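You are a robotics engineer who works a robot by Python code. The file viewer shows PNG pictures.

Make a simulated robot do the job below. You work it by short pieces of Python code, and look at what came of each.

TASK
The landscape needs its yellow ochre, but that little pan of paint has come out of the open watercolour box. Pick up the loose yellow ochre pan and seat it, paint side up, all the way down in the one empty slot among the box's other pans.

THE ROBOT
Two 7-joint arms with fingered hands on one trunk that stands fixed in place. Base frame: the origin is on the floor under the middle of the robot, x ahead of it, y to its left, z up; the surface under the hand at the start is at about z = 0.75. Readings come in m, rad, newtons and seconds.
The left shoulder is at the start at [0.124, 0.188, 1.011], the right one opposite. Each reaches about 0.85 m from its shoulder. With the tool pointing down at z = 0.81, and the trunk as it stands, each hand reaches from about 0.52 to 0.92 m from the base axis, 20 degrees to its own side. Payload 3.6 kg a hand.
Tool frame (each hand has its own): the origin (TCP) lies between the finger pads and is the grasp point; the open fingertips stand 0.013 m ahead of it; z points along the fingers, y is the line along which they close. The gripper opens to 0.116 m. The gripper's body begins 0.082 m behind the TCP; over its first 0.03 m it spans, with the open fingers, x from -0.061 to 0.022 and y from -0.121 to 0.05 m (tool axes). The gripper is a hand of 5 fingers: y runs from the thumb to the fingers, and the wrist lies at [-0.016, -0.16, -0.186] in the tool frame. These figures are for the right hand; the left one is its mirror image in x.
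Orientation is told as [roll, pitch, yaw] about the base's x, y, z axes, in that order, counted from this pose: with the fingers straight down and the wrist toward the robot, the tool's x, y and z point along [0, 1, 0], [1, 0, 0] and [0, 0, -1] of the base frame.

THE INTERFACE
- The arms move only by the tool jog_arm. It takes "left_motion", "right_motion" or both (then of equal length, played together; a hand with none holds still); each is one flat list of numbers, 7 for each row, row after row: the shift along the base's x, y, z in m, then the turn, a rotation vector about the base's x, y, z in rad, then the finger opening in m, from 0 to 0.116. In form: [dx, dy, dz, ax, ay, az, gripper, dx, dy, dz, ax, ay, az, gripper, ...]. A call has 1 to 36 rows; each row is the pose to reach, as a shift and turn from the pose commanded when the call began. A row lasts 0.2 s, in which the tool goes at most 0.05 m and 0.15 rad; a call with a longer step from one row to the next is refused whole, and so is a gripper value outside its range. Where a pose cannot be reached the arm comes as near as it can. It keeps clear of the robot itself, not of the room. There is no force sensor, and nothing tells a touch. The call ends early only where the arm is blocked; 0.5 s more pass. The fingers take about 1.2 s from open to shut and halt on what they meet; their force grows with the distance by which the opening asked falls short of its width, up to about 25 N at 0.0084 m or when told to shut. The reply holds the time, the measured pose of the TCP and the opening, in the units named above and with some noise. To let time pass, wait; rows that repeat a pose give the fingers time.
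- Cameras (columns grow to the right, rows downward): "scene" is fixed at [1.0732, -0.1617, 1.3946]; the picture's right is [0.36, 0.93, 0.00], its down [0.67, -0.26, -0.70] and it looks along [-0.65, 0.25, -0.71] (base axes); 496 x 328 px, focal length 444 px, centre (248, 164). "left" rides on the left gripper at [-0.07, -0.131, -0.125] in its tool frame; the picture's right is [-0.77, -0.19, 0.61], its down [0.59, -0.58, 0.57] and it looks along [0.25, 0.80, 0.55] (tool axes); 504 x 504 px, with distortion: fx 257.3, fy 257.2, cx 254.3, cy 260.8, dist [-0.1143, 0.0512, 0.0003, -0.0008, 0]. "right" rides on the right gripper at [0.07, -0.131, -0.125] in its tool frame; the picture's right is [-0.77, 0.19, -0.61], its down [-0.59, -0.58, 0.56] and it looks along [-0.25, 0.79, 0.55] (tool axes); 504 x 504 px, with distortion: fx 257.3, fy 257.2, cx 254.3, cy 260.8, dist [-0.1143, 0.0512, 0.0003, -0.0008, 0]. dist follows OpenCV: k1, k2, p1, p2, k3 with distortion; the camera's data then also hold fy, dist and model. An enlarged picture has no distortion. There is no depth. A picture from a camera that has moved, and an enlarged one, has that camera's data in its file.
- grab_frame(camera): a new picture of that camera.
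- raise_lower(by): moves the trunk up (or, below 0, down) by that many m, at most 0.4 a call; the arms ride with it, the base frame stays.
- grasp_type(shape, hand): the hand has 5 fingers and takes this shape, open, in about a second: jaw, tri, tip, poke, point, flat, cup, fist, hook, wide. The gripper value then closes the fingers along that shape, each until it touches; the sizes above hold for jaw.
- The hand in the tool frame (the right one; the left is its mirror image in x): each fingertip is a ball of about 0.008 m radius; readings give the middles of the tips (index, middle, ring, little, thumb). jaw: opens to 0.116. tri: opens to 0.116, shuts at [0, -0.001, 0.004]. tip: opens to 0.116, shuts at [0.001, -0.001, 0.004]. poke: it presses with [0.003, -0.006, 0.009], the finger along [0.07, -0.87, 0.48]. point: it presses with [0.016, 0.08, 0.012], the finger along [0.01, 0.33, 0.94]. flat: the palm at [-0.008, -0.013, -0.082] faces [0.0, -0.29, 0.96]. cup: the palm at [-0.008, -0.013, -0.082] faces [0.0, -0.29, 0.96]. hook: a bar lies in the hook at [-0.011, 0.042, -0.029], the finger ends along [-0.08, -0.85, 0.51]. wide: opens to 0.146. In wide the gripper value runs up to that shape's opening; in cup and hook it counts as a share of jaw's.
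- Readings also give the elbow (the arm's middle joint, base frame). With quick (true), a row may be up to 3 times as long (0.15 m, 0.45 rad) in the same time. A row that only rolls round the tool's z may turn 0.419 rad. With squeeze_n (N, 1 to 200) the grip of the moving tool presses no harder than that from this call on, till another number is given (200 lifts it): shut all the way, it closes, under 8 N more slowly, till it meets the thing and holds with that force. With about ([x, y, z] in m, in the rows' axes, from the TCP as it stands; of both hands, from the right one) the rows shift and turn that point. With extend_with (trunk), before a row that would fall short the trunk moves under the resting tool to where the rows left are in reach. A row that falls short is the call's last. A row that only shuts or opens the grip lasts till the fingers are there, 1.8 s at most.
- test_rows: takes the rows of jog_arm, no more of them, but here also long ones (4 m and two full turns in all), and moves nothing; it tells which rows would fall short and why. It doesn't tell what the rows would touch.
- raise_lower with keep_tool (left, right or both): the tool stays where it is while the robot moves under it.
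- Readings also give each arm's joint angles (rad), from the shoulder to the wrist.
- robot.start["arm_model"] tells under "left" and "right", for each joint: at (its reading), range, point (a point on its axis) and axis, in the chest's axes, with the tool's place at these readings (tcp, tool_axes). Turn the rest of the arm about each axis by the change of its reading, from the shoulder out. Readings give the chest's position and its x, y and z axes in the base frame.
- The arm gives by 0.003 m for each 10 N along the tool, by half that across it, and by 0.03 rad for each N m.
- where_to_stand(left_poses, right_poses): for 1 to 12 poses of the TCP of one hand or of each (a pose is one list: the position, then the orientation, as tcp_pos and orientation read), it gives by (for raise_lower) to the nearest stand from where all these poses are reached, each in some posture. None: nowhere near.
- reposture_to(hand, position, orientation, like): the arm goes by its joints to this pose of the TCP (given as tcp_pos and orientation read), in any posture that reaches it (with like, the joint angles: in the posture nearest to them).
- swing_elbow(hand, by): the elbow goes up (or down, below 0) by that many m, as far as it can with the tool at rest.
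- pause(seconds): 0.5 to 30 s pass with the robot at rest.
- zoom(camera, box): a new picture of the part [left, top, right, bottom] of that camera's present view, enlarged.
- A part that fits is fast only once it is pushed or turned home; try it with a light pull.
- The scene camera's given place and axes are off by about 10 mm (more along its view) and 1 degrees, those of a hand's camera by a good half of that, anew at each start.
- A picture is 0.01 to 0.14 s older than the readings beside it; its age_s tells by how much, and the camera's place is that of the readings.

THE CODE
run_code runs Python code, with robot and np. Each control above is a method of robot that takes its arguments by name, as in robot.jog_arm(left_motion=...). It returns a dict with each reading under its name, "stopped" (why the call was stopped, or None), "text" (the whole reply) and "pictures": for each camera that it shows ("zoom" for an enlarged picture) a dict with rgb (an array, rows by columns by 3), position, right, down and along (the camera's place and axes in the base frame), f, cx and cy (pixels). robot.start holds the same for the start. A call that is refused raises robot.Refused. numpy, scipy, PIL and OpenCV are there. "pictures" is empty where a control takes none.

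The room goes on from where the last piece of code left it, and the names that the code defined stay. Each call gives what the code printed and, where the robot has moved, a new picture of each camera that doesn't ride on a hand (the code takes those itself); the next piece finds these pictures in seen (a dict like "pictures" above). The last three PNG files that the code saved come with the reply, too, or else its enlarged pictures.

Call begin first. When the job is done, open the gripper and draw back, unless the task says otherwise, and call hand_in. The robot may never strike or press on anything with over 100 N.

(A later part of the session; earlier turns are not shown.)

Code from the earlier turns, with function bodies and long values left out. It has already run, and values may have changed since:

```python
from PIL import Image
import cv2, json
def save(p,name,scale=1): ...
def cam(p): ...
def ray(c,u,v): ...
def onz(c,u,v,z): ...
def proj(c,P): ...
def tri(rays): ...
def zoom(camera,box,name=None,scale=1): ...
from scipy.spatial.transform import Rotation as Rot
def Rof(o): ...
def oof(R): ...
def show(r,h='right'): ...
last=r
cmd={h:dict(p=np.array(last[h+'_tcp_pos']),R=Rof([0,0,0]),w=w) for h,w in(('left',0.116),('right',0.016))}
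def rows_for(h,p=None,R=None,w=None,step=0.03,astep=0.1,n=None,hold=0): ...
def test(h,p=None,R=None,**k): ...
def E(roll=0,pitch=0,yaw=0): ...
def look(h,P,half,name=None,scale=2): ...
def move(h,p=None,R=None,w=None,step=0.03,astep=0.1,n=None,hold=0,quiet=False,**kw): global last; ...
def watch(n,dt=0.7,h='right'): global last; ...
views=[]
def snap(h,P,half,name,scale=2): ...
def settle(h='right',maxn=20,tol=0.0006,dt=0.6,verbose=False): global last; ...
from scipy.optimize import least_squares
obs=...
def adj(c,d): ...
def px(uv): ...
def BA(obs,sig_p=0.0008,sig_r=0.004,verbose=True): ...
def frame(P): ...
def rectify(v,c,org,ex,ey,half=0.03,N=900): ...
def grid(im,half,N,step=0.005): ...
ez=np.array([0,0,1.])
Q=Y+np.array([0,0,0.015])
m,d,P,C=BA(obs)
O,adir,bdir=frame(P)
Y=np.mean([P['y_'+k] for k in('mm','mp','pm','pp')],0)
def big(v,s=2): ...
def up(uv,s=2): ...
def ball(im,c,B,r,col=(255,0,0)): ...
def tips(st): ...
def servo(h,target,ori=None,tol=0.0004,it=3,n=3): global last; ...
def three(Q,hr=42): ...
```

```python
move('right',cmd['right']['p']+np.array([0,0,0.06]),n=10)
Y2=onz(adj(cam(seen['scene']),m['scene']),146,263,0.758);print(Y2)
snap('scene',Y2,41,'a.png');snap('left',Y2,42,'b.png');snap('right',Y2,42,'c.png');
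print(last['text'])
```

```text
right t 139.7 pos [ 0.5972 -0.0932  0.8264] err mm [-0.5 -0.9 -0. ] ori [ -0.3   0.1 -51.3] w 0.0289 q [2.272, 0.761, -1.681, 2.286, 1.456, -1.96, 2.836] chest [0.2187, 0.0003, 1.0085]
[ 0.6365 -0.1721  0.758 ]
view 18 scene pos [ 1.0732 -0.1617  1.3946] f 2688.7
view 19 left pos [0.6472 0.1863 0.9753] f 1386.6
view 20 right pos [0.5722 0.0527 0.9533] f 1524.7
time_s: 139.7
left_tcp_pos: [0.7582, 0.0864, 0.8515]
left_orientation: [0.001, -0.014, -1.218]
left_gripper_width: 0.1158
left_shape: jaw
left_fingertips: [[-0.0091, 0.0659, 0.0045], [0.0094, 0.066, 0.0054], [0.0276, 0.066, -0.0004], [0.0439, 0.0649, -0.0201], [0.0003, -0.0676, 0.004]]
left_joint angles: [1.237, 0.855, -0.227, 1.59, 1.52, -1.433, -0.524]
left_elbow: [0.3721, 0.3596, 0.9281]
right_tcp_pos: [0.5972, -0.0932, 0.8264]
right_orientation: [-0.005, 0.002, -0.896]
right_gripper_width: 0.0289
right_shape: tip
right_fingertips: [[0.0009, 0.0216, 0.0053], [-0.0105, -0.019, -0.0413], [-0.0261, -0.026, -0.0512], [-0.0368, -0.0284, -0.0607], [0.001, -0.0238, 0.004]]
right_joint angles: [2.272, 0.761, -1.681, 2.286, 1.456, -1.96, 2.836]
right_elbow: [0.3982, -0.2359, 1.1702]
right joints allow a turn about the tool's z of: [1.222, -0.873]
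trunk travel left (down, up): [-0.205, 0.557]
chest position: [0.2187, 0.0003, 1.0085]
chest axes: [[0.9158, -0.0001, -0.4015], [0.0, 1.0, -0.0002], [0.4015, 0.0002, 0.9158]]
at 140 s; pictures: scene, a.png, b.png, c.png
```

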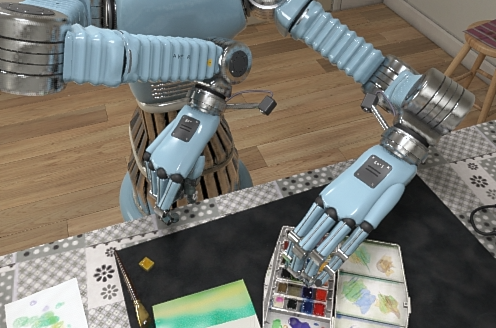

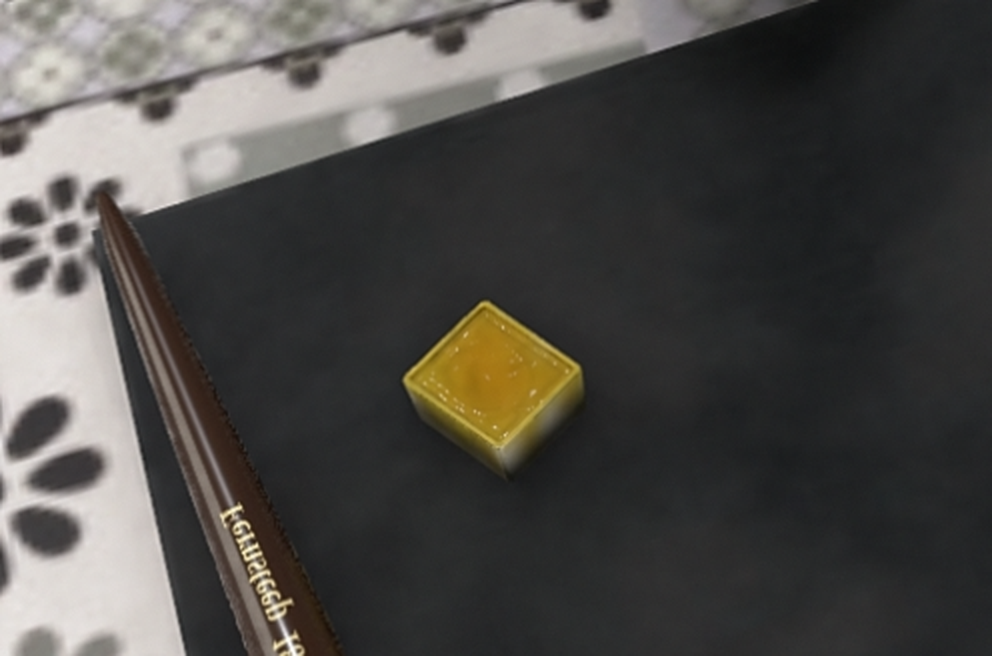

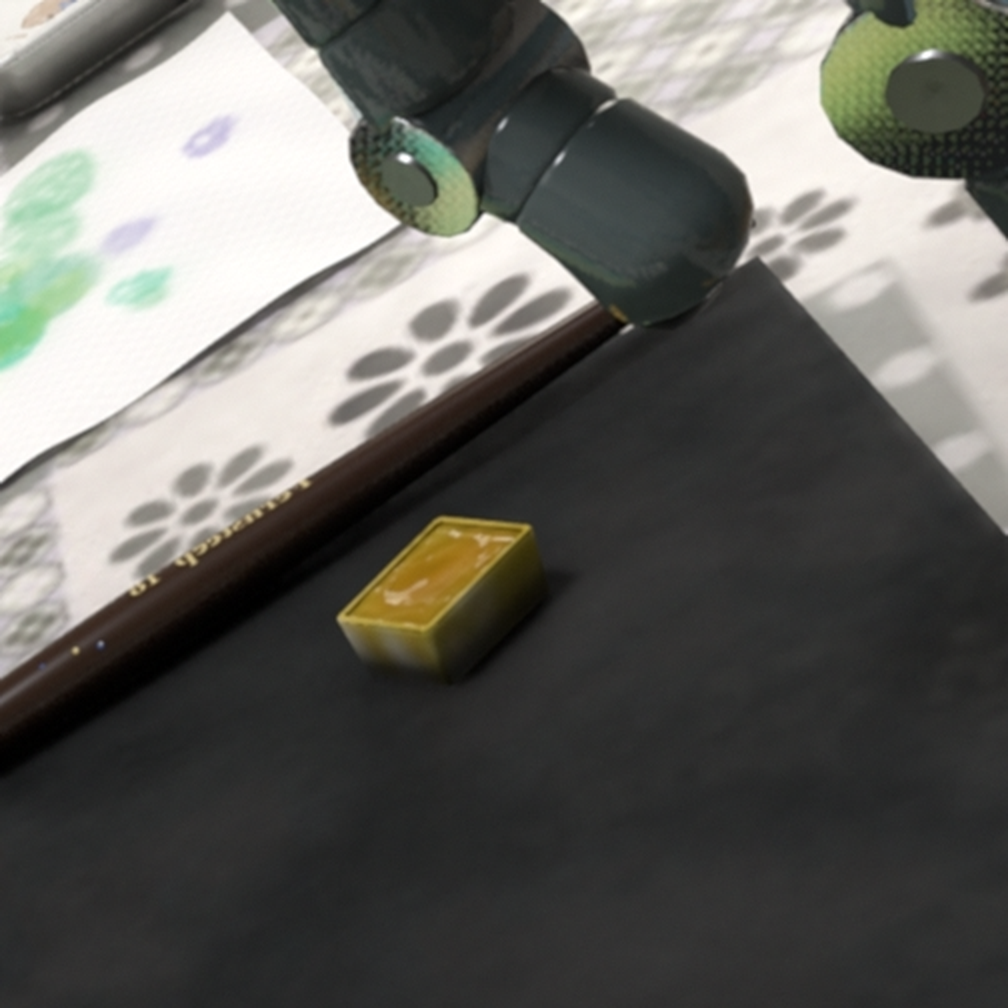

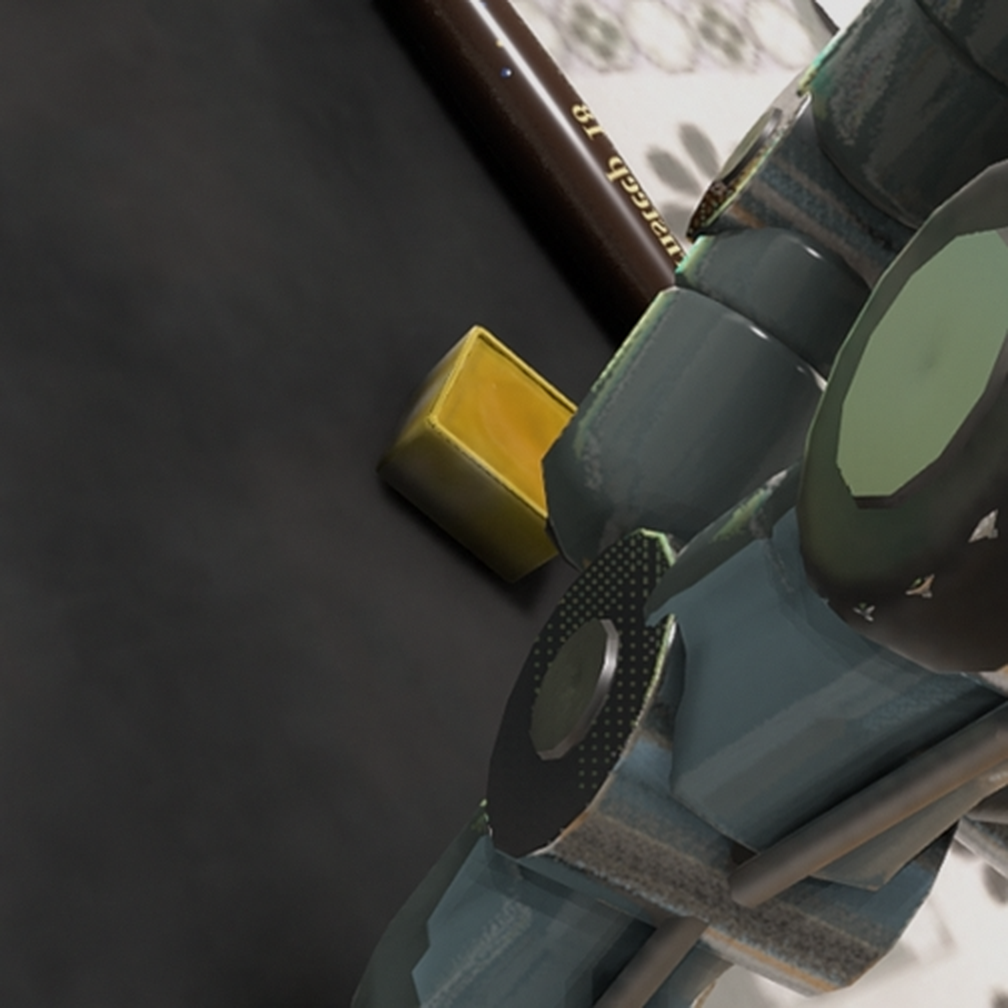

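```python
obs[18]=dict(z_mm=(486,298),z_pm=(584,370),z_pp=(502,449),z_mp=(401,379),zb_pp=(507,480))
obs[19]=dict(z_pp=(334,619),z_pm=(429,632),z_mm=(533,523),z_mp=(438,515),zb_pm=(447,682),zb_mm=(549,580))
obs[20]=dict(z_pp=(476,323),z_pm=(426,421),zb_pm=(376,468),zb_mm=(513,584))
m,d,P,C=BA(obs,verbose=False)
def panpose(k):
    Y=np.mean([P[k+'_'+s] for s in('mm','mp','pm','pp')],0);xd=P[k+'_pm']+P[k+'_pp']-P[k+'_mm']-P[k+'_mp'];yd=P[k+'_mp']+P[k+'_pp']-P[k+'_mm']-P[k+'_pm']
    print(Y,np.linalg.norm(xd)/2,np.linalg.norm(yd)/2,np.degrees(np.arctan2(xd[1],xd[0])),np.degrees(np.arctan2(yd[1],yd[0])));return Y
Y2=panpose('z');print([d[v] for v in (18,19,20)])
AM=robot.start['arm_model']
def fk(h,q,st):
    a=AM[h];R=np.eye(3);t=np.zeros(3);pts=[]
    for i in range(7):
        p=np.array(a['point'][i]);pts.append(R@p+t);Ri=Rot.from_rotvec(np.array(a['axis'][i])*(q[i]-a['at'][i])).as_matrix()
        t=R@(p-Ri@p)+t;R=R@Ri
    Cx=np.array(st['chest axes']).T;c=np.array(st['chest position'])
    return Cx@(R@np.array(a['tcp'])+t)+c,Cx@R@np.array(a['tool_axes']).T,[Cx@p+c for p in pts]
print(fk('right',last['right_joint angles'],last)[0],last['right_tcp_pos'])
def ik(h,p,R,st,q0):
    rg=np.array(AM[h]['range']);mid=rg.mean(1);hw=np.ptp(rg,axis=1)/2
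    def f(q):
        pp,RR,_=fk(h,q,st);return np.r_[(pp-p)*300,Rot.from_matrix(RR@R.T).as_rotvec()*60,((q-mid)/hw)**4]
    s=least_squares(f,q0);return s.x,np.linalg.norm(s.fun[:6])
for nm,p,yaw in(('old pick',[0.596,-0.093,0.768],-51.3),('new short',Y2+[0,0,.007],-58),('new short other',Y2+[0,0,.007],122),('new long',Y2+[0,0,.007],32),('place short',O+[0,0,.015],57.7),('place long',O+[0,0,.015],-32.3)):
    q,e=ik('right',np.array(p),E(0,0,yaw),last,np.array([1.4,0.7,-0.5,1.8,1.2,-1.4,1.0-np.radians(yaw)]));print(nm,q.round(2),round(e,2))
```

```text
[ 0.6403 -0.1712  0.7619] 0.018802231410888475 0.01570647763359258 33.747813519468636 -56.01592719148923
[array([ 0.,  0.,  0., -0.,  0., -0.]), array([-0.0002, -0.0002, -0.0001,  0.0023, -0.0007, -0.0004]), array([-0.0001,  0.0002,  0.0001, -0.0007, -0.0007, -0.0006])]
[ 0.5981 -0.0931  0.8272] [0.5972, -0.0932, 0.8264]
old pick [ 2.38  0.61 -2.    2.26  1.42 -1.68  2.98] 0.04
new short [ 2.28  0.89 -2.01  2.23  1.27 -1.72  2.8 ] 0.03
new short other [ 1.38  1.2  -0.92  1.42  2.27 -1.59 -1.62] 0.01
new long [ 0.49  1.3  -0.09  2.37  1.01 -0.99  0.45] 0.02
place short [ 1.47  0.9  -0.92  1.68  1.31 -0.86  0.03] 0.0
place long [ 2.22  0.46 -1.82  1.56  1.13 -1.55  2.21] 0.01
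at 140 s; pictures: none, as the robot has not moved
```

```python
move('right',[0.63,-0.14,0.86],E(0,0,-30),n=8)
move('right',[0.640,-0.171,0.83],E(0,0,33.8),w=0.04,n=16)
settle('right')
move('right',[0.640,-0.171,0.80],n=8)
settle('right')
print(last['right_fingertips'],last['right_joint angles'])
three(Y2+np.array([0,0,0.01]),50);
```

```text
right t 142.4 pos [ 0.6301 -0.1409  0.8589] err mm [ 0.1 -0.9 -1.1] ori [ -0.1   0.1 -29.7] w 0.0289 q [2.346, 1.159, -1.744, 2.496, 1.145, -1.744, 2.328] chest [0.2174, 0.0001, 1.008]
right t 146.8 pos [ 0.6401 -0.1735  0.829 ] err mm [ 0.1 -2.5 -1. ] ori [ 0.8  1.2 34.6] w 0.0413 q [2.224, 1.859, -1.946, 2.386, 1.197, -0.515, 0.632] chest [0.2173, 0.0004, 1.0077]
settle right n 4 pos [0.64, -0.1736, 0.8289] ori [ 0.8   1.2  34.61] ptp [0.0001 0.0001 0.0002] cmd [ 0.64  -0.171  0.83 ] chest [0.2172, 0.0004, 1.0077]
right t 151.1 pos [ 0.6419 -0.1714  0.8018] err mm [ 1.9 -0.4  1.8] ori [ 0.7  1.1 34.6] w 0.0413 q [2.145, 1.817, -1.97, 2.381, 1.009, -0.457, 0.77] chest [0.2157, -0.0002, 1.0063]
settle right n 5 pos [0.6406, -0.1727, 0.8002] ori [ 0.69  1.09 34.61] ptp [0.     0.     0.0001] cmd [ 0.64  -0.171  0.8  ] chest [0.2156, -0.0001, 1.0064]
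[[0.0001, 0.0271, 0.0053], [-0.0098, -0.0203, -0.0406], [-0.0261, -0.026, -0.0512], [-0.0368, -0.0284, -0.0607], [-0.0004, -0.029, 0.0052]] [2.145, 1.82, -1.972, 2.381, 1.009, -0.457, 0.768]
view 21 right pos [ 0.4959 -0.1896  0.9299] f 1256.3
view 22 left pos [0.647  0.1871 0.9714] f 1391.8
view 23 scene pos [ 1.0732 -0.1617  1.3946] f 2685.0
at 154 s; pictures: scene, a.png, b.png, c.png
```

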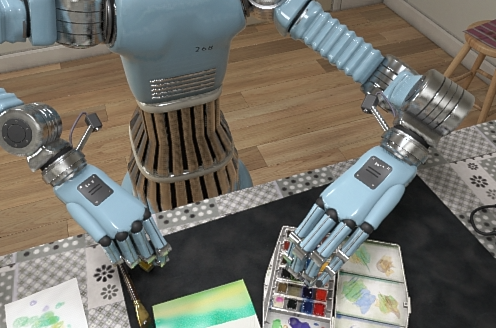

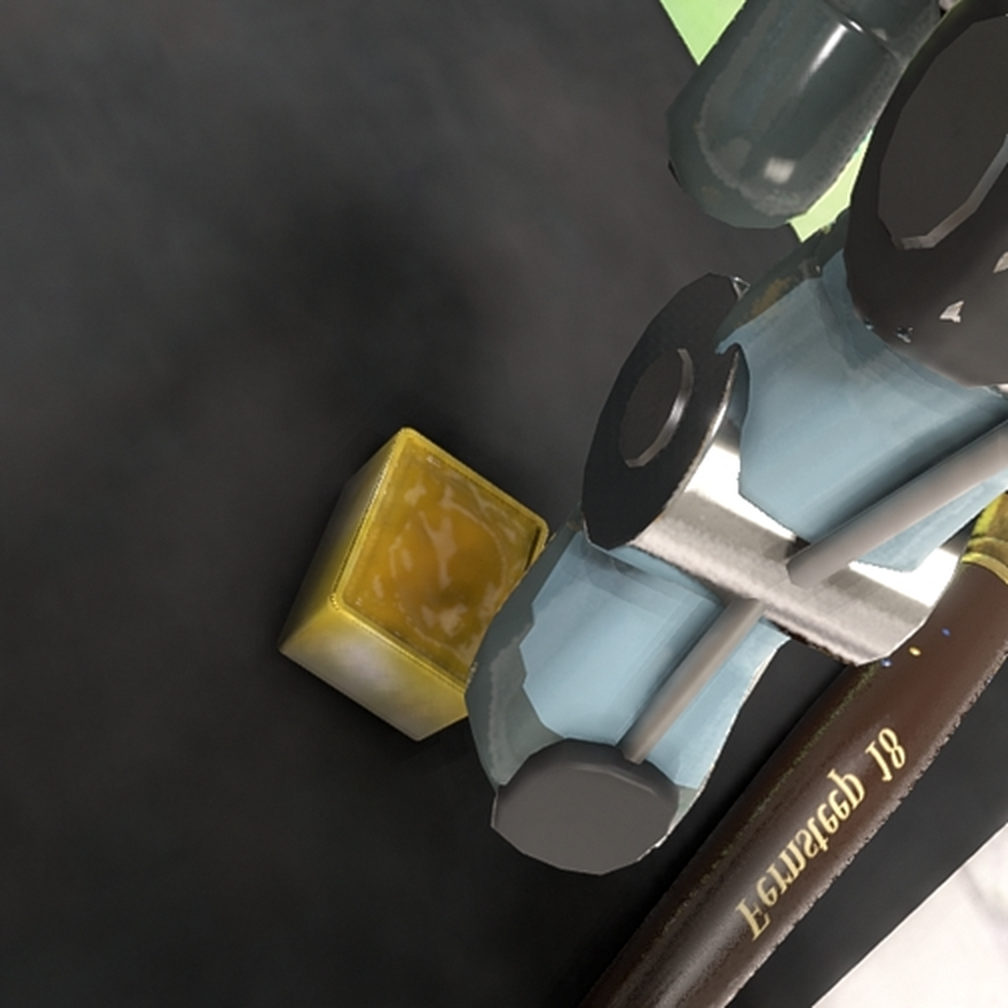

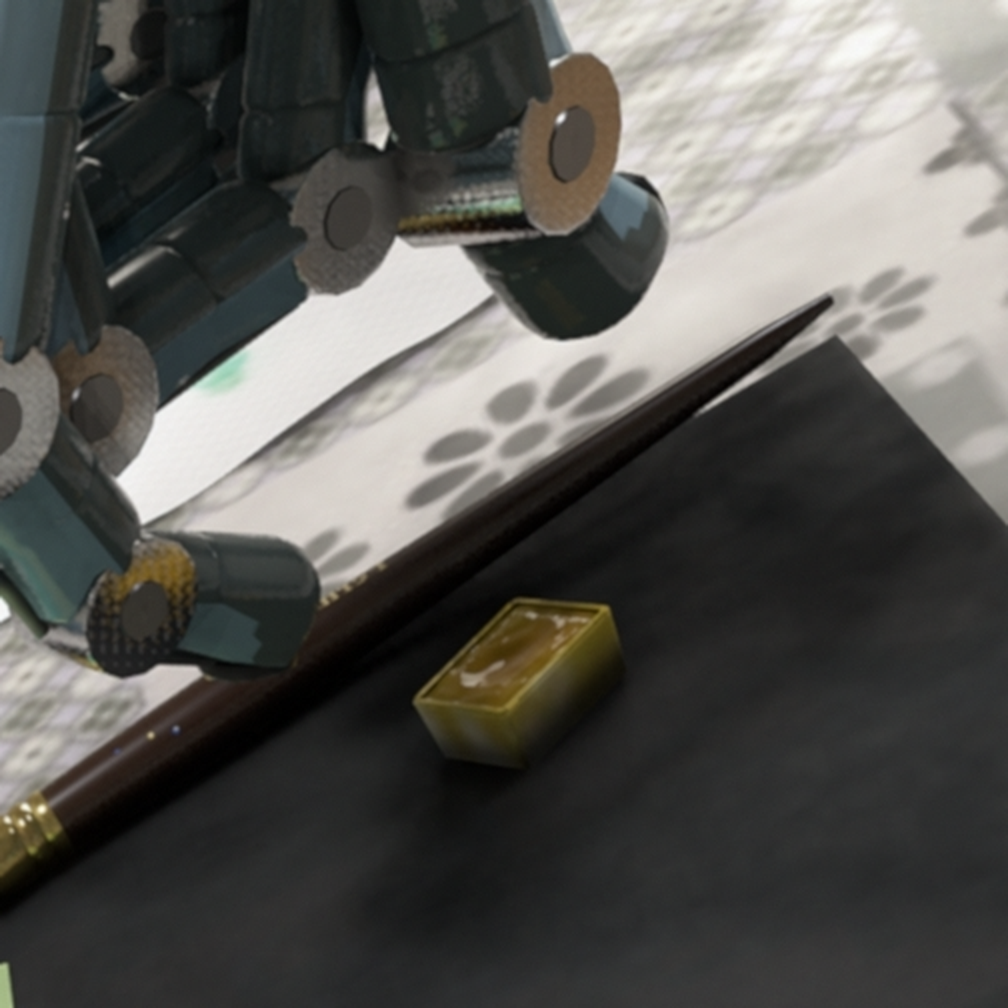

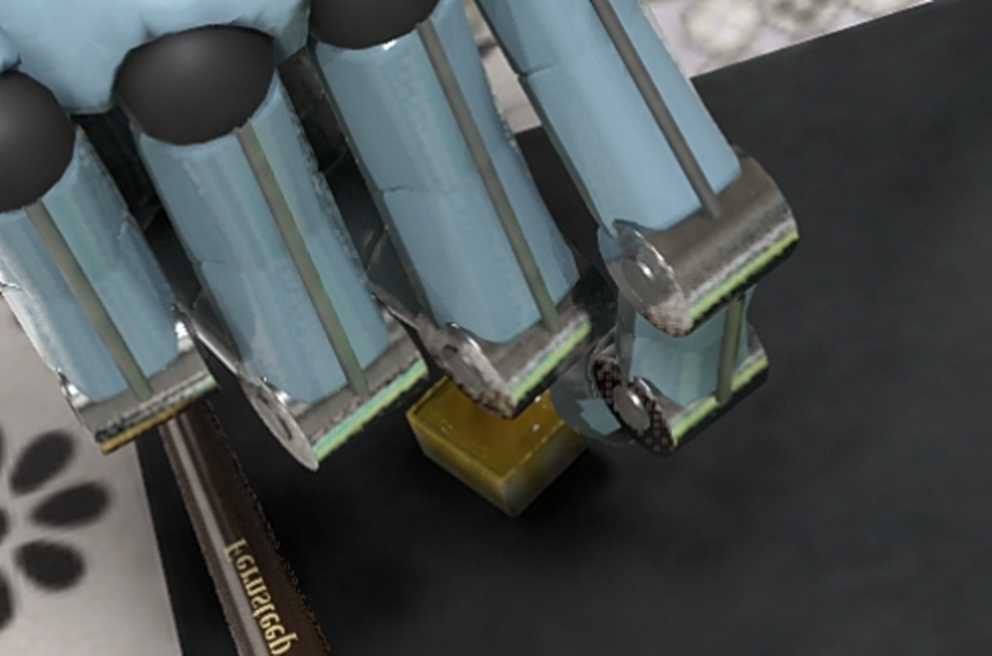

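```python
obs[21]=dict(z_pm=(405,425),z_pp=(553,528),z_mm=(327,603),zb_mm=(276,651),zb_mp=(418,743))
obs[22]=dict(z_pp=(412,701),z_pm=(508,712),z_mm=(611,604),z_mp=(516,596),zb_pm=(522,770),zb_mm=(627,667))
m,d,P,C=BA(obs,verbose=False);print(m)
Y2=panpose('z');print([d[v] for v in (18,19,20,21,22)])
for v,nm in ((21,'a.png'),(22,'b.png')):
    im=big(views[v])
    for B in tips(views[21]['state']): ball(im,C[v],B,0.008)
    Image.fromarray(im).save(nm)
print(tips(views[21]['state']))
```

```text
{'right': array([-0.0019,  0.0029,  0.0066,  0.0017, -0.0009, -0.0123]), 'left': array([-0.0036, -0.0017, -0.0067,  0.0059,  0.0068,  0.0023]), 'scene': array([ 0.0095, -0.0021,  0.0026,  0.005 , -0.0142, -0.007 ])}
[ 0.6395 -0.1724  0.7601] 0.018845536059676333 0.01596451320062996 33.61582588370535 -56.35846835579815
[array([-0.,  0., -0., -0., -0.,  0.]), array([-0.    , -0.    , -0.0001,  0.0016,  0.0003,  0.0021]), array([-0.0001,  0.0004, -0.    , -0.0026, -0.0004,  0.    ]), array([-0.0001, -0.0001,  0.0005,  0.0018, -0.0017, -0.0016]), array([-0.0002, -0.0003, -0.0001,  0.003 , -0.0003, -0.0026])]
[array([ 0.6627, -0.1572,  0.7944]), array([ 0.6168, -0.1895,  0.7955])]
at 154 s; pictures: a.png, b.png
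```

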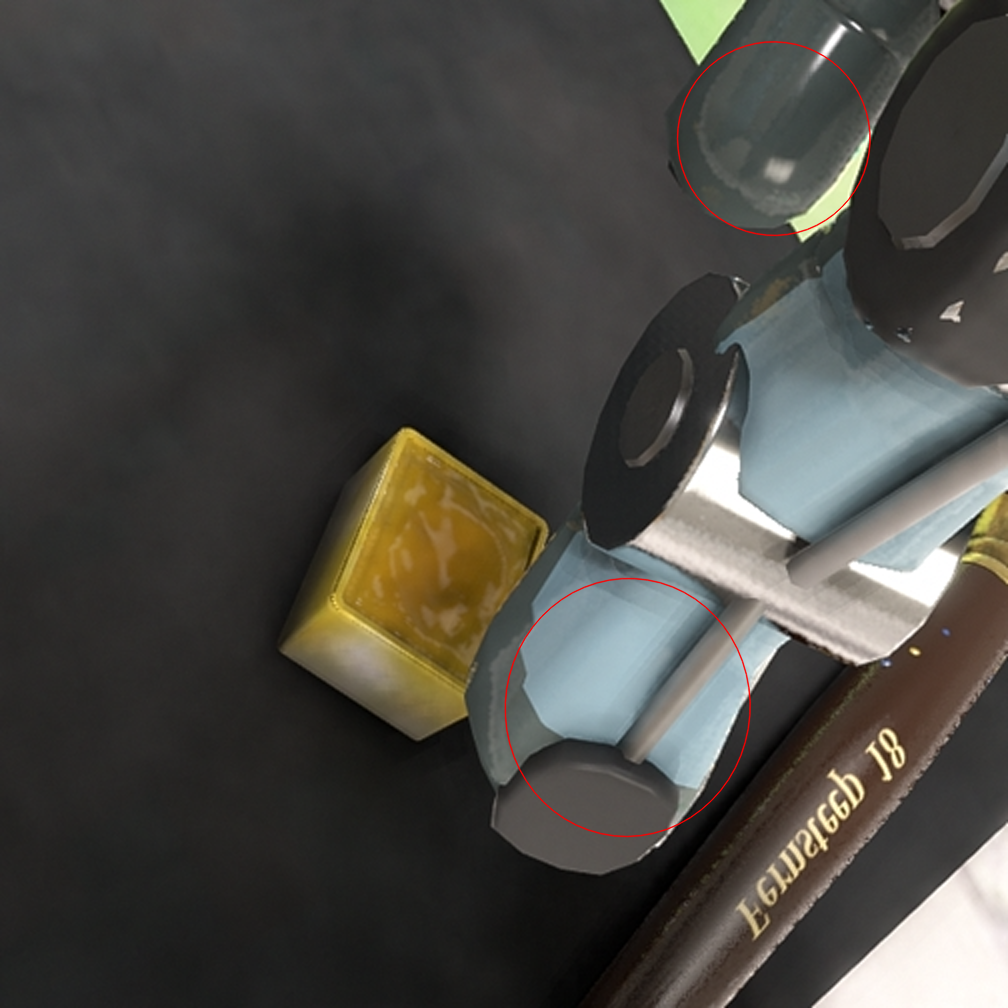

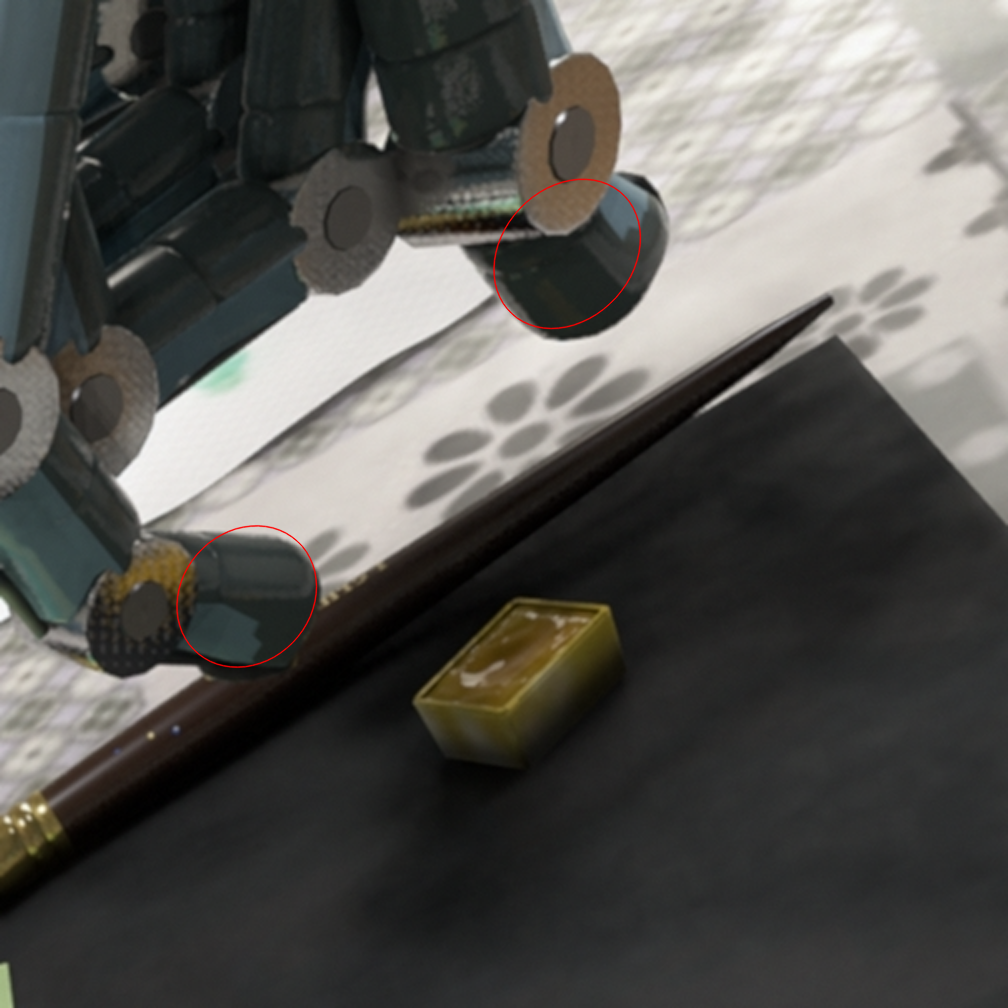

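```python
def yellow(Yp):
    z=look('left',Yp,42);im=np.array(z['rgb']).astype(int);c=adj(cam(z),m['left'])
    k=(im[...,0]-im[...,2]>55)&(im[...,1]-im[...,2]>40)&(im[...,0]>=im[...,1]-3)
    u,v=proj(c,Yp-[0,0,0.003]);yy,xx=np.mgrid[:504,:504];k&=np.hypot(xx-u,yy-v)<70
    print('yellow px',k.sum(),'offset',(np.round(xx[k].mean()-u,1),np.round(yy[k].mean()-v,1)) if k.sum() else None);return k.sum()
yellow(Y2)
move('right',w=0.034)
move('right',cmd['right']['p']+[0,0,-0.02],n=10);settle('right')
if yellow(Y2)>500:
    move('right',cmd['right']['p']+[0,0,0.768-last['right_tcp_pos'][2]],n=10);settle('right');yellow(Y2)
print(last['right_fingertips'],last['right_joint angles'],tips(last))
snap('right',Y2,42,'a.png');snap('left',Y2,42,'b.png');
```

```text
yellow px 1702 offset (np.float64(5.4), np.float64(1.5))
right t 155.4 pos [ 0.6406 -0.1727  0.8002] err mm [ 0.6 -1.7  0.2] ori [ 0.7  1.1 34.6] w 0.0336 q [2.147, 1.82, -1.972, 2.381, 1.009, -0.457, 0.768] chest [0.2156, -0.0001, 1.0064]
right t 158.6 pos [ 0.6411 -0.1751  0.7803] err mm [ 1.1 -4.1  0.3] ori [ 0.6  1.  35. ] w 0.0336 q [2.065, 1.796, -1.967, 2.37, 0.862, -0.417, 0.867] chest [0.2157, -0.0002, 1.0058]
settle right n 4 pos [0.6414, -0.1749, 0.7806] ori [ 0.57  0.92 35.01] ptp [0.0001 0.0001 0.0002] cmd [ 0.64  -0.171  0.78 ] chest [0.2159, -0.0001, 1.0058]
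yellow px 577 offset (np.float64(19.5), np.float64(-10.5))
right t 164.0 pos [ 0.6397 -0.1714  0.7669] err mm [-0.3 -0.4 -0.5] ori [ 0.9  1.1 35.2] w 0.0336 q [1.965, 1.773, -1.901, 2.363, 0.785, -0.407, 0.925] chest [0.216, -0.0002, 1.0058]
settle right n 4 pos [0.6399, -0.1713, 0.7671] ori [ 0.86  1.09 35.18] ptp [0.0001 0.     0.    ] cmd [ 0.64   -0.171   0.7674] chest [0.216, -0.0001, 1.0058]
yellow px 7 offset (np.float64(-6.6), np.float64(20.3))
[[0.0001, 0.025, 0.0039], [-0.0098, -0.0203, -0.0406], [-0.0254, -0.0265, -0.051], [-0.0368, -0.0284, -0.0607], [0.0012, -0.0262, 0.004]] [1.965, 1.773, -1.901, 2.363, 0.785, -0.407, 0.925] [array([ 0.6602, -0.1568,  0.7627]), array([ 0.6177, -0.1854,  0.7636])]
view 24 right pos [ 0.4952 -0.191   0.8956] f 1513.7
view 25 left pos [0.6479 0.188  0.9741] f 1390.5
at 166 s; pictures: scene, a.png, b.png
```

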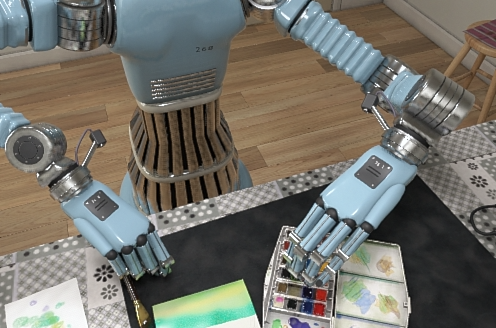

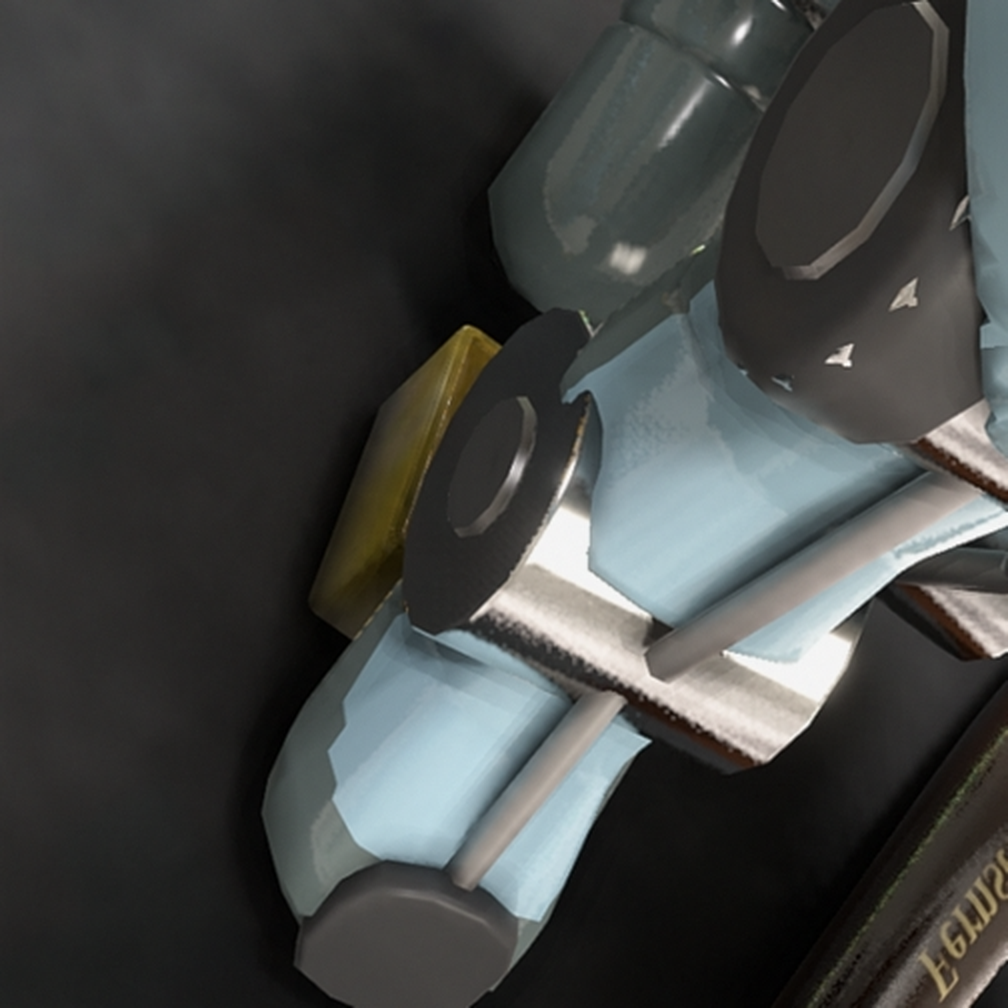

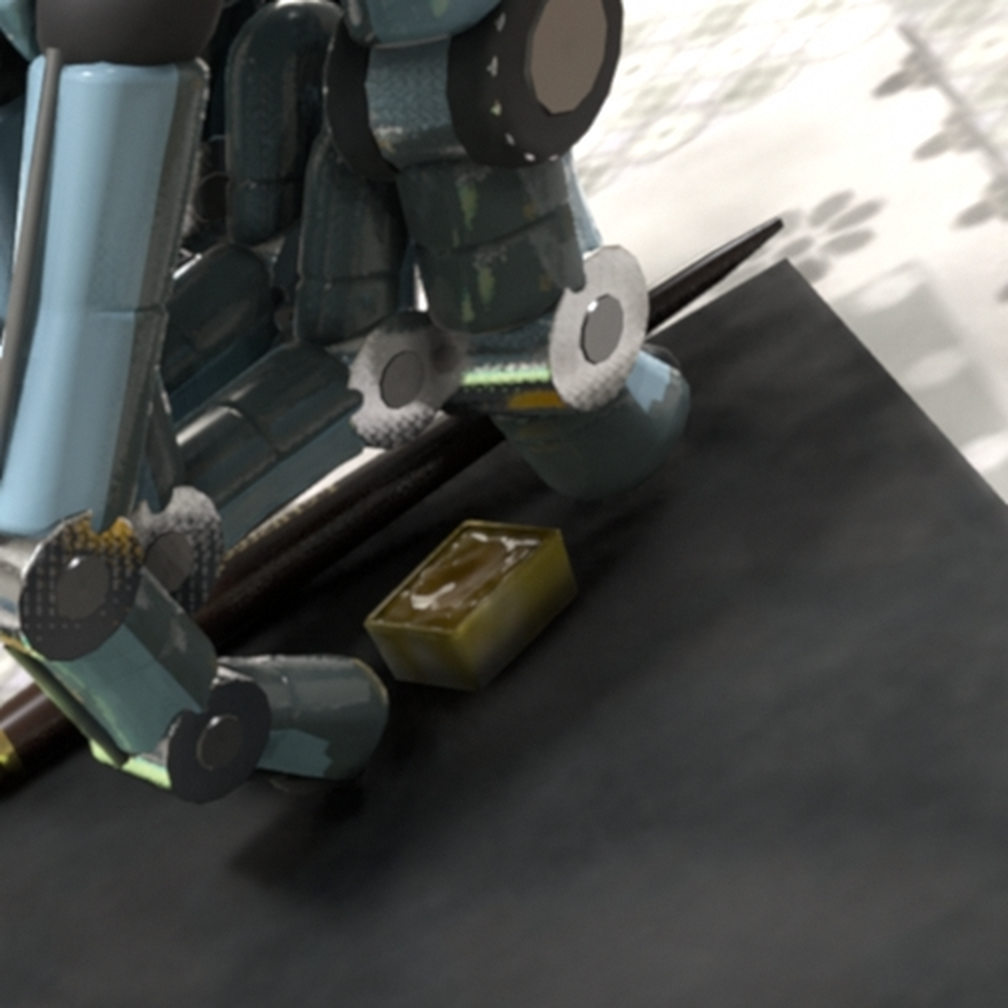

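```python
obs[24]=dict(z_pm=(467,321),zb_mm=(307,604))
obs[25]=dict(z_pp=(362,623),z_pm=(458,635),z_mm=(561,528),z_mp=(466,519),zb_pm=(473,692),zb_mm=(578,590))
m,d,P,C=BA(obs,verbose=False)
Y2=panpose('z');print([d[v] for v in (24,25)])
for v,nm in ((24,'a.png'),(25,'b.png')):
    im=big(views[v])
    for B in tips(views[24]['state']): ball(im,C[v],B,0.008)
    Image.fromarray(im).save(nm)
T=tips(views[24]['state']);print(T,np.mean(T,0)-Y2)
```

```text
[ 0.6394 -0.1728  0.7595] 0.018837681276266675 0.015971737790145633 33.58104837403437 -56.31797949235428
[array([ 0.    , -0.0003,  0.0001,  0.0017, -0.0007, -0.0018]), array([ 0.    , -0.0001, -0.0001,  0.0009,  0.0019, -0.0007])]
[array([ 0.6602, -0.1568,  0.7627]), array([ 0.6177, -0.1854,  0.7636])] [-0.0005  0.0017  0.0037]
at 166 s; pictures: a.png, b.png
```

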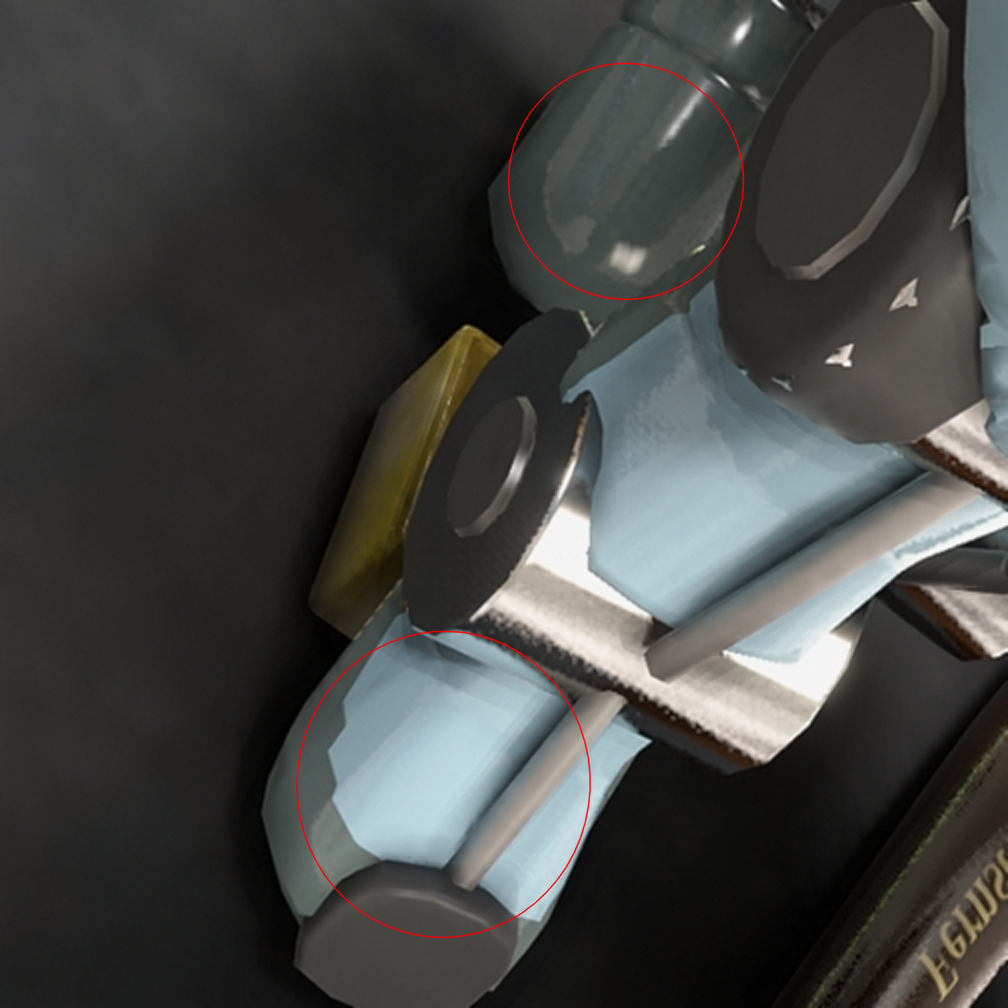

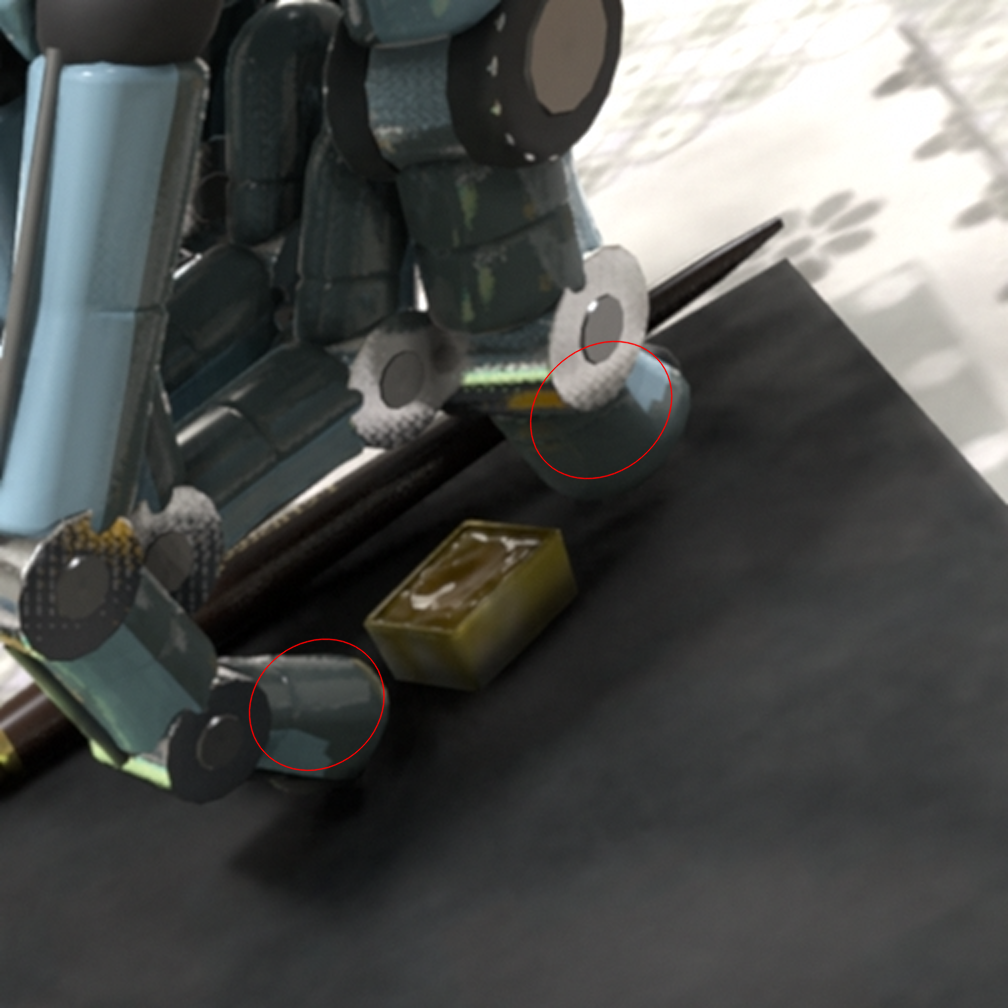

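```python
move('right',cmd['right']['p']+[0.0006,-0.001,-0.0005],n=3)
move('right',w=0.024)
move('right',w=0.0,squeeze_n=4)
last=robot.pause(seconds=1.0)
print(last['right_tcp_pos'],last['right_gripper_width'],last['right_fingertips'])
snap('right',Y2,42,'a.png');snap('left',Y2,42,'b.png');
```

```text
right t 167.0 pos [ 0.6398 -0.1712  0.7665] err mm [-0.8  0.8 -0.4] ori [ 0.9  1.1 35.3] w 0.0336 q [1.969, 1.775, -1.906, 2.361, 0.791, -0.403, 0.918] chest [0.216, -0.0002, 1.0058]
right t 167.9 pos [ 0.6399 -0.1712  0.7666] err mm [-0.7  0.8 -0.3] ori [ 0.9  1.1 35.3] w 0.0242 q [1.969, 1.775, -1.906, 2.361, 0.791, -0.403, 0.916] chest [0.216, -0.0001, 1.0058]
right t 168.8 pos [ 0.6399 -0.1712  0.7666] err mm [-0.7  0.8 -0.3] ori [ 0.9  1.1 35.3] w 0.0134 q [1.969, 1.775, -1.906, 2.361, 0.791, -0.403, 0.918] chest [0.216, -0.0001, 1.0058]
[0.6399, -0.1712, 0.7666] 0.0128 [[0.001, 0.0137, 0.004], [-0.0088, -0.0237, -0.0479], [-0.026, -0.0272, -0.0603], [-0.0373, -0.0275, -0.0679], [0.0014, -0.0171, 0.004]]
view 26 right pos [ 0.4952 -0.1905  0.8958] f 1510.6
view 27 left pos [0.6478 0.188  0.9741] f 1390.5
at 170 s; pictures: scene, a.png, b.png
```

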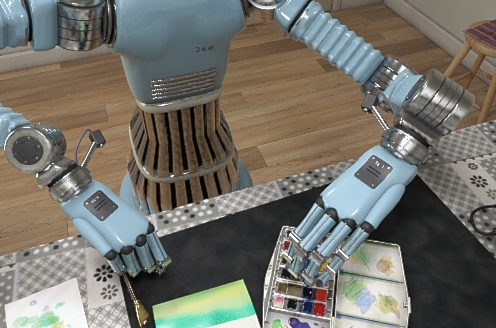

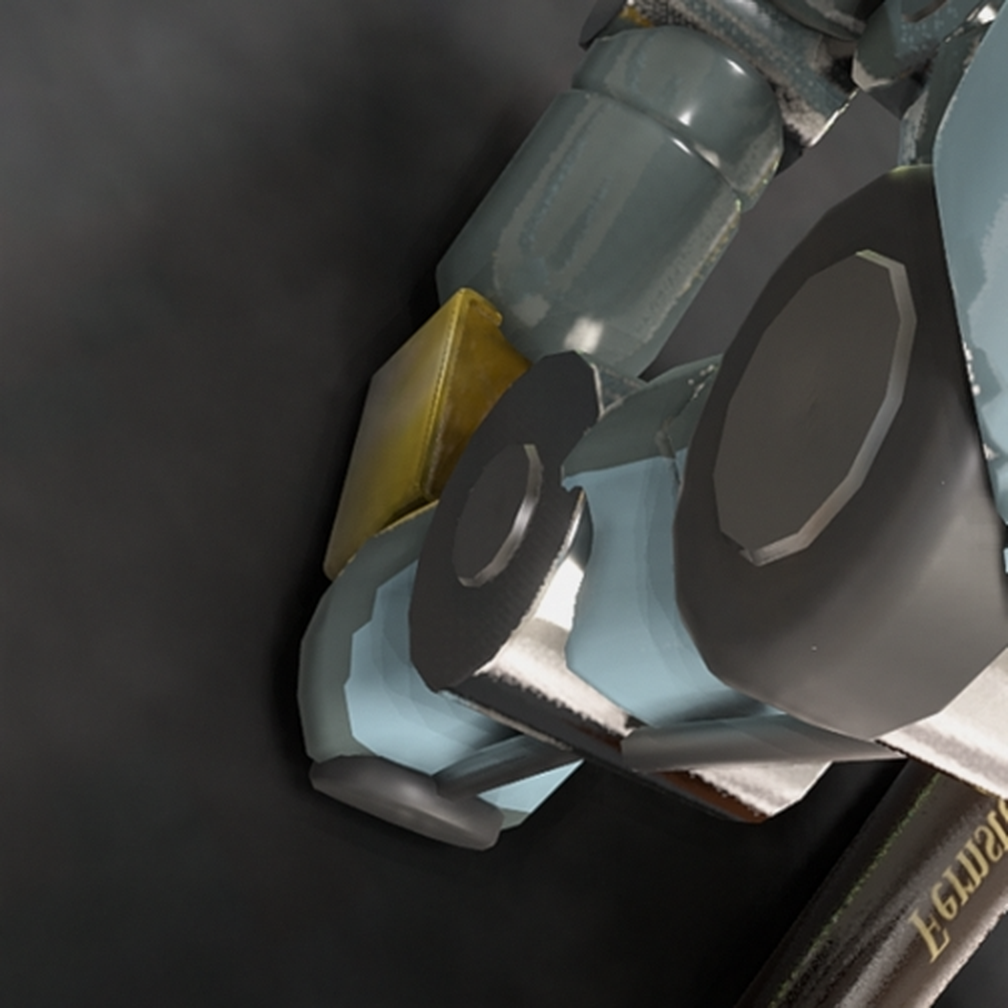

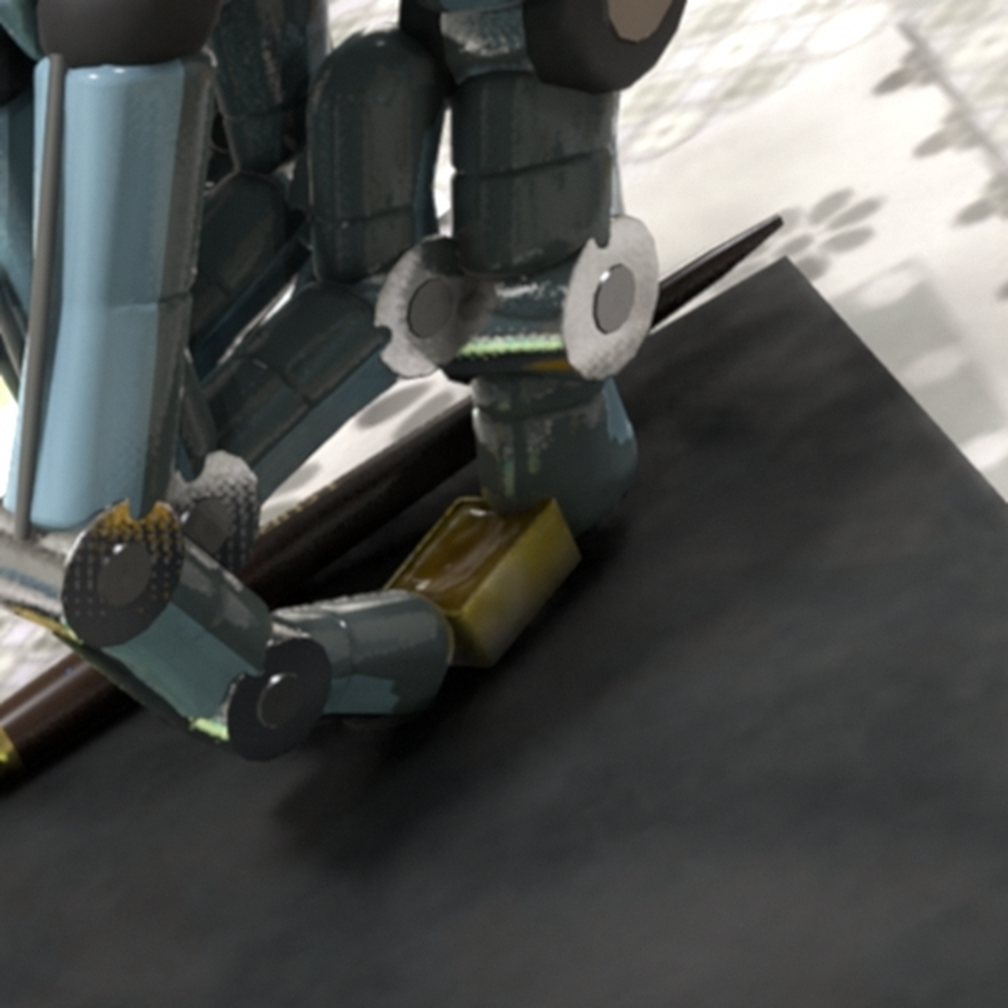

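```python
for k,yw in (('y',38.9),('z',33.6)):
    Yc=np.mean([P[k+'_'+s] for s in('mm','mp','pm','pp')],0);ex=np.array([np.cos(np.radians(yw)),np.sin(np.radians(yw)),0]);ey=np.array([ex[1],-ex[0],0])
    for n in P:
        if n[0]==k: q=P[n]-Yc;print(n,np.round([q@ex*1e3,q@ey*1e3,q[2]*1e3],2))
# pan model: origin at top centre, x long axis, y = -(second sign), z up
def corner(n):
    t,s=n.split('_');sx=1 if s[0]=='p' else -1;sy=-1 if s[1]=='p' else 1
    return np.array([sx*0.00942,sy*0.00797,0]) if t=='t' else np.array([sx*0.0088,sy*0.0073,-0.0098])
def fitpan(ob,cams,p0,yaw0,prior=None):
    def f(x):
        R=Rot.from_rotvec(x[3:]).as_matrix()@Rot.from_euler('z',yaw0,degrees=True).as_matrix();r=[]
        for v in ob:
            for n,uv in ob[v].items(): r+=list(proj(cams[v],x[:3]+R@corner(n))-px(uv))
        return np.array(r)
    s=least_squares(f,np.r_[p0,0,0,0],x_scale=[.001]*3+[.1]*3)
    R=Rot.from_rotvec(s.x[3:]).as_matrix()@Rot.from_euler('z',yaw0,degrees=True).as_matrix()
    print('pan top',s.x[:3],'rpy',Rot.from_matrix(R).as_euler('xyz',degrees=True).round(1),'rms',np.sqrt(np.mean(s.fun**2)).round(2));return s.x[:3],R
def drawpan(im,c,p,R,col=(0,255,255)):
    o=['mm','mp','pp','pm']
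    for t in 'tb':
        pts=np.array([up(proj(c,p+R@corner(t+'_'+s))) for s in o]);cv2.polylines(im,[np.round(pts*8).astype(np.int32)],True,col,1,cv2.LINE_AA,3)
    for s in o:
        pts=np.array([up(proj(c,p+R@corner(t+'_'+s))) for t in 'tb']);cv2.polylines(im,[np.round(pts*8).astype(np.int32)],False,col,1,cv2.LINE_AA,3)
cams={26:adj(views[26]['c'],m['right']+d[24]),27:adj(views[27]['c'],m['left']+d[25])}
pp,RR=fitpan({27:dict(t_mm=(555,497),t_mp=(459,495),t_pm=(455,614),b_pm=(489,668),b_mm=(583,556)),26:dict(t_pm=(464,285),t_mm=(413,490),b_mm=(321,573),b_pm=(372,376))},cams,Y2,33.6)
for v,nm in ((26,'a.png'),(27,'b.png')):
    im=big(views[v]);drawpan(im,cams[v],pp,RR);Image.fromarray(im).save(nm)
print([ (n,(pp+RR@corner(n)).round(4)) for n in ('b_mm','b_mp','b_pm','b_pp')])
```

```text
y_mm [-9.34 -7.85 -0.09]
y_mp [-9.5   8.    0.13]
y_pm [ 9.42 -8.02 -0.23]
y_pp [9.41 7.86 0.19]
yb_mm [ -8.59  -7.21 -10.6 ]
yb_mp [ -8.91   7.5  -10.08]
yb_pm [ 8.68 -7.41 -9.54]
yb_pp [ 8.28  7.89 -9.63]
z_mm [-9.36 -8.02  0.05]
z_mp [-9.48  8.02  0.03]
z_pm [ 9.33 -7.95 -0.12]
z_pp [9.51 7.95 0.04]
zb_mm [-8.95 -7.21 -9.52]
zb_mp [-93.57 -44.3  116.33]
zb_pm [  8.47  -5.56 -10.63]
zb_pp [51.95 33.4  68.02]
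pan top [ 0.6385 -0.1718  0.7624] rpy [ 1.8  6.5 35.5] rms 1.31
[('b_mm', array([ 0.6261, -0.1713,  0.7538])), ('b_mp', array([ 0.6345, -0.1832,  0.7534])), ('b_pm', array([ 0.6403, -0.1612,  0.7518])), ('b_pp', array([ 0.6488, -0.1731,  0.7514]))]
at 170 s; pictures: a.png, b.png
```

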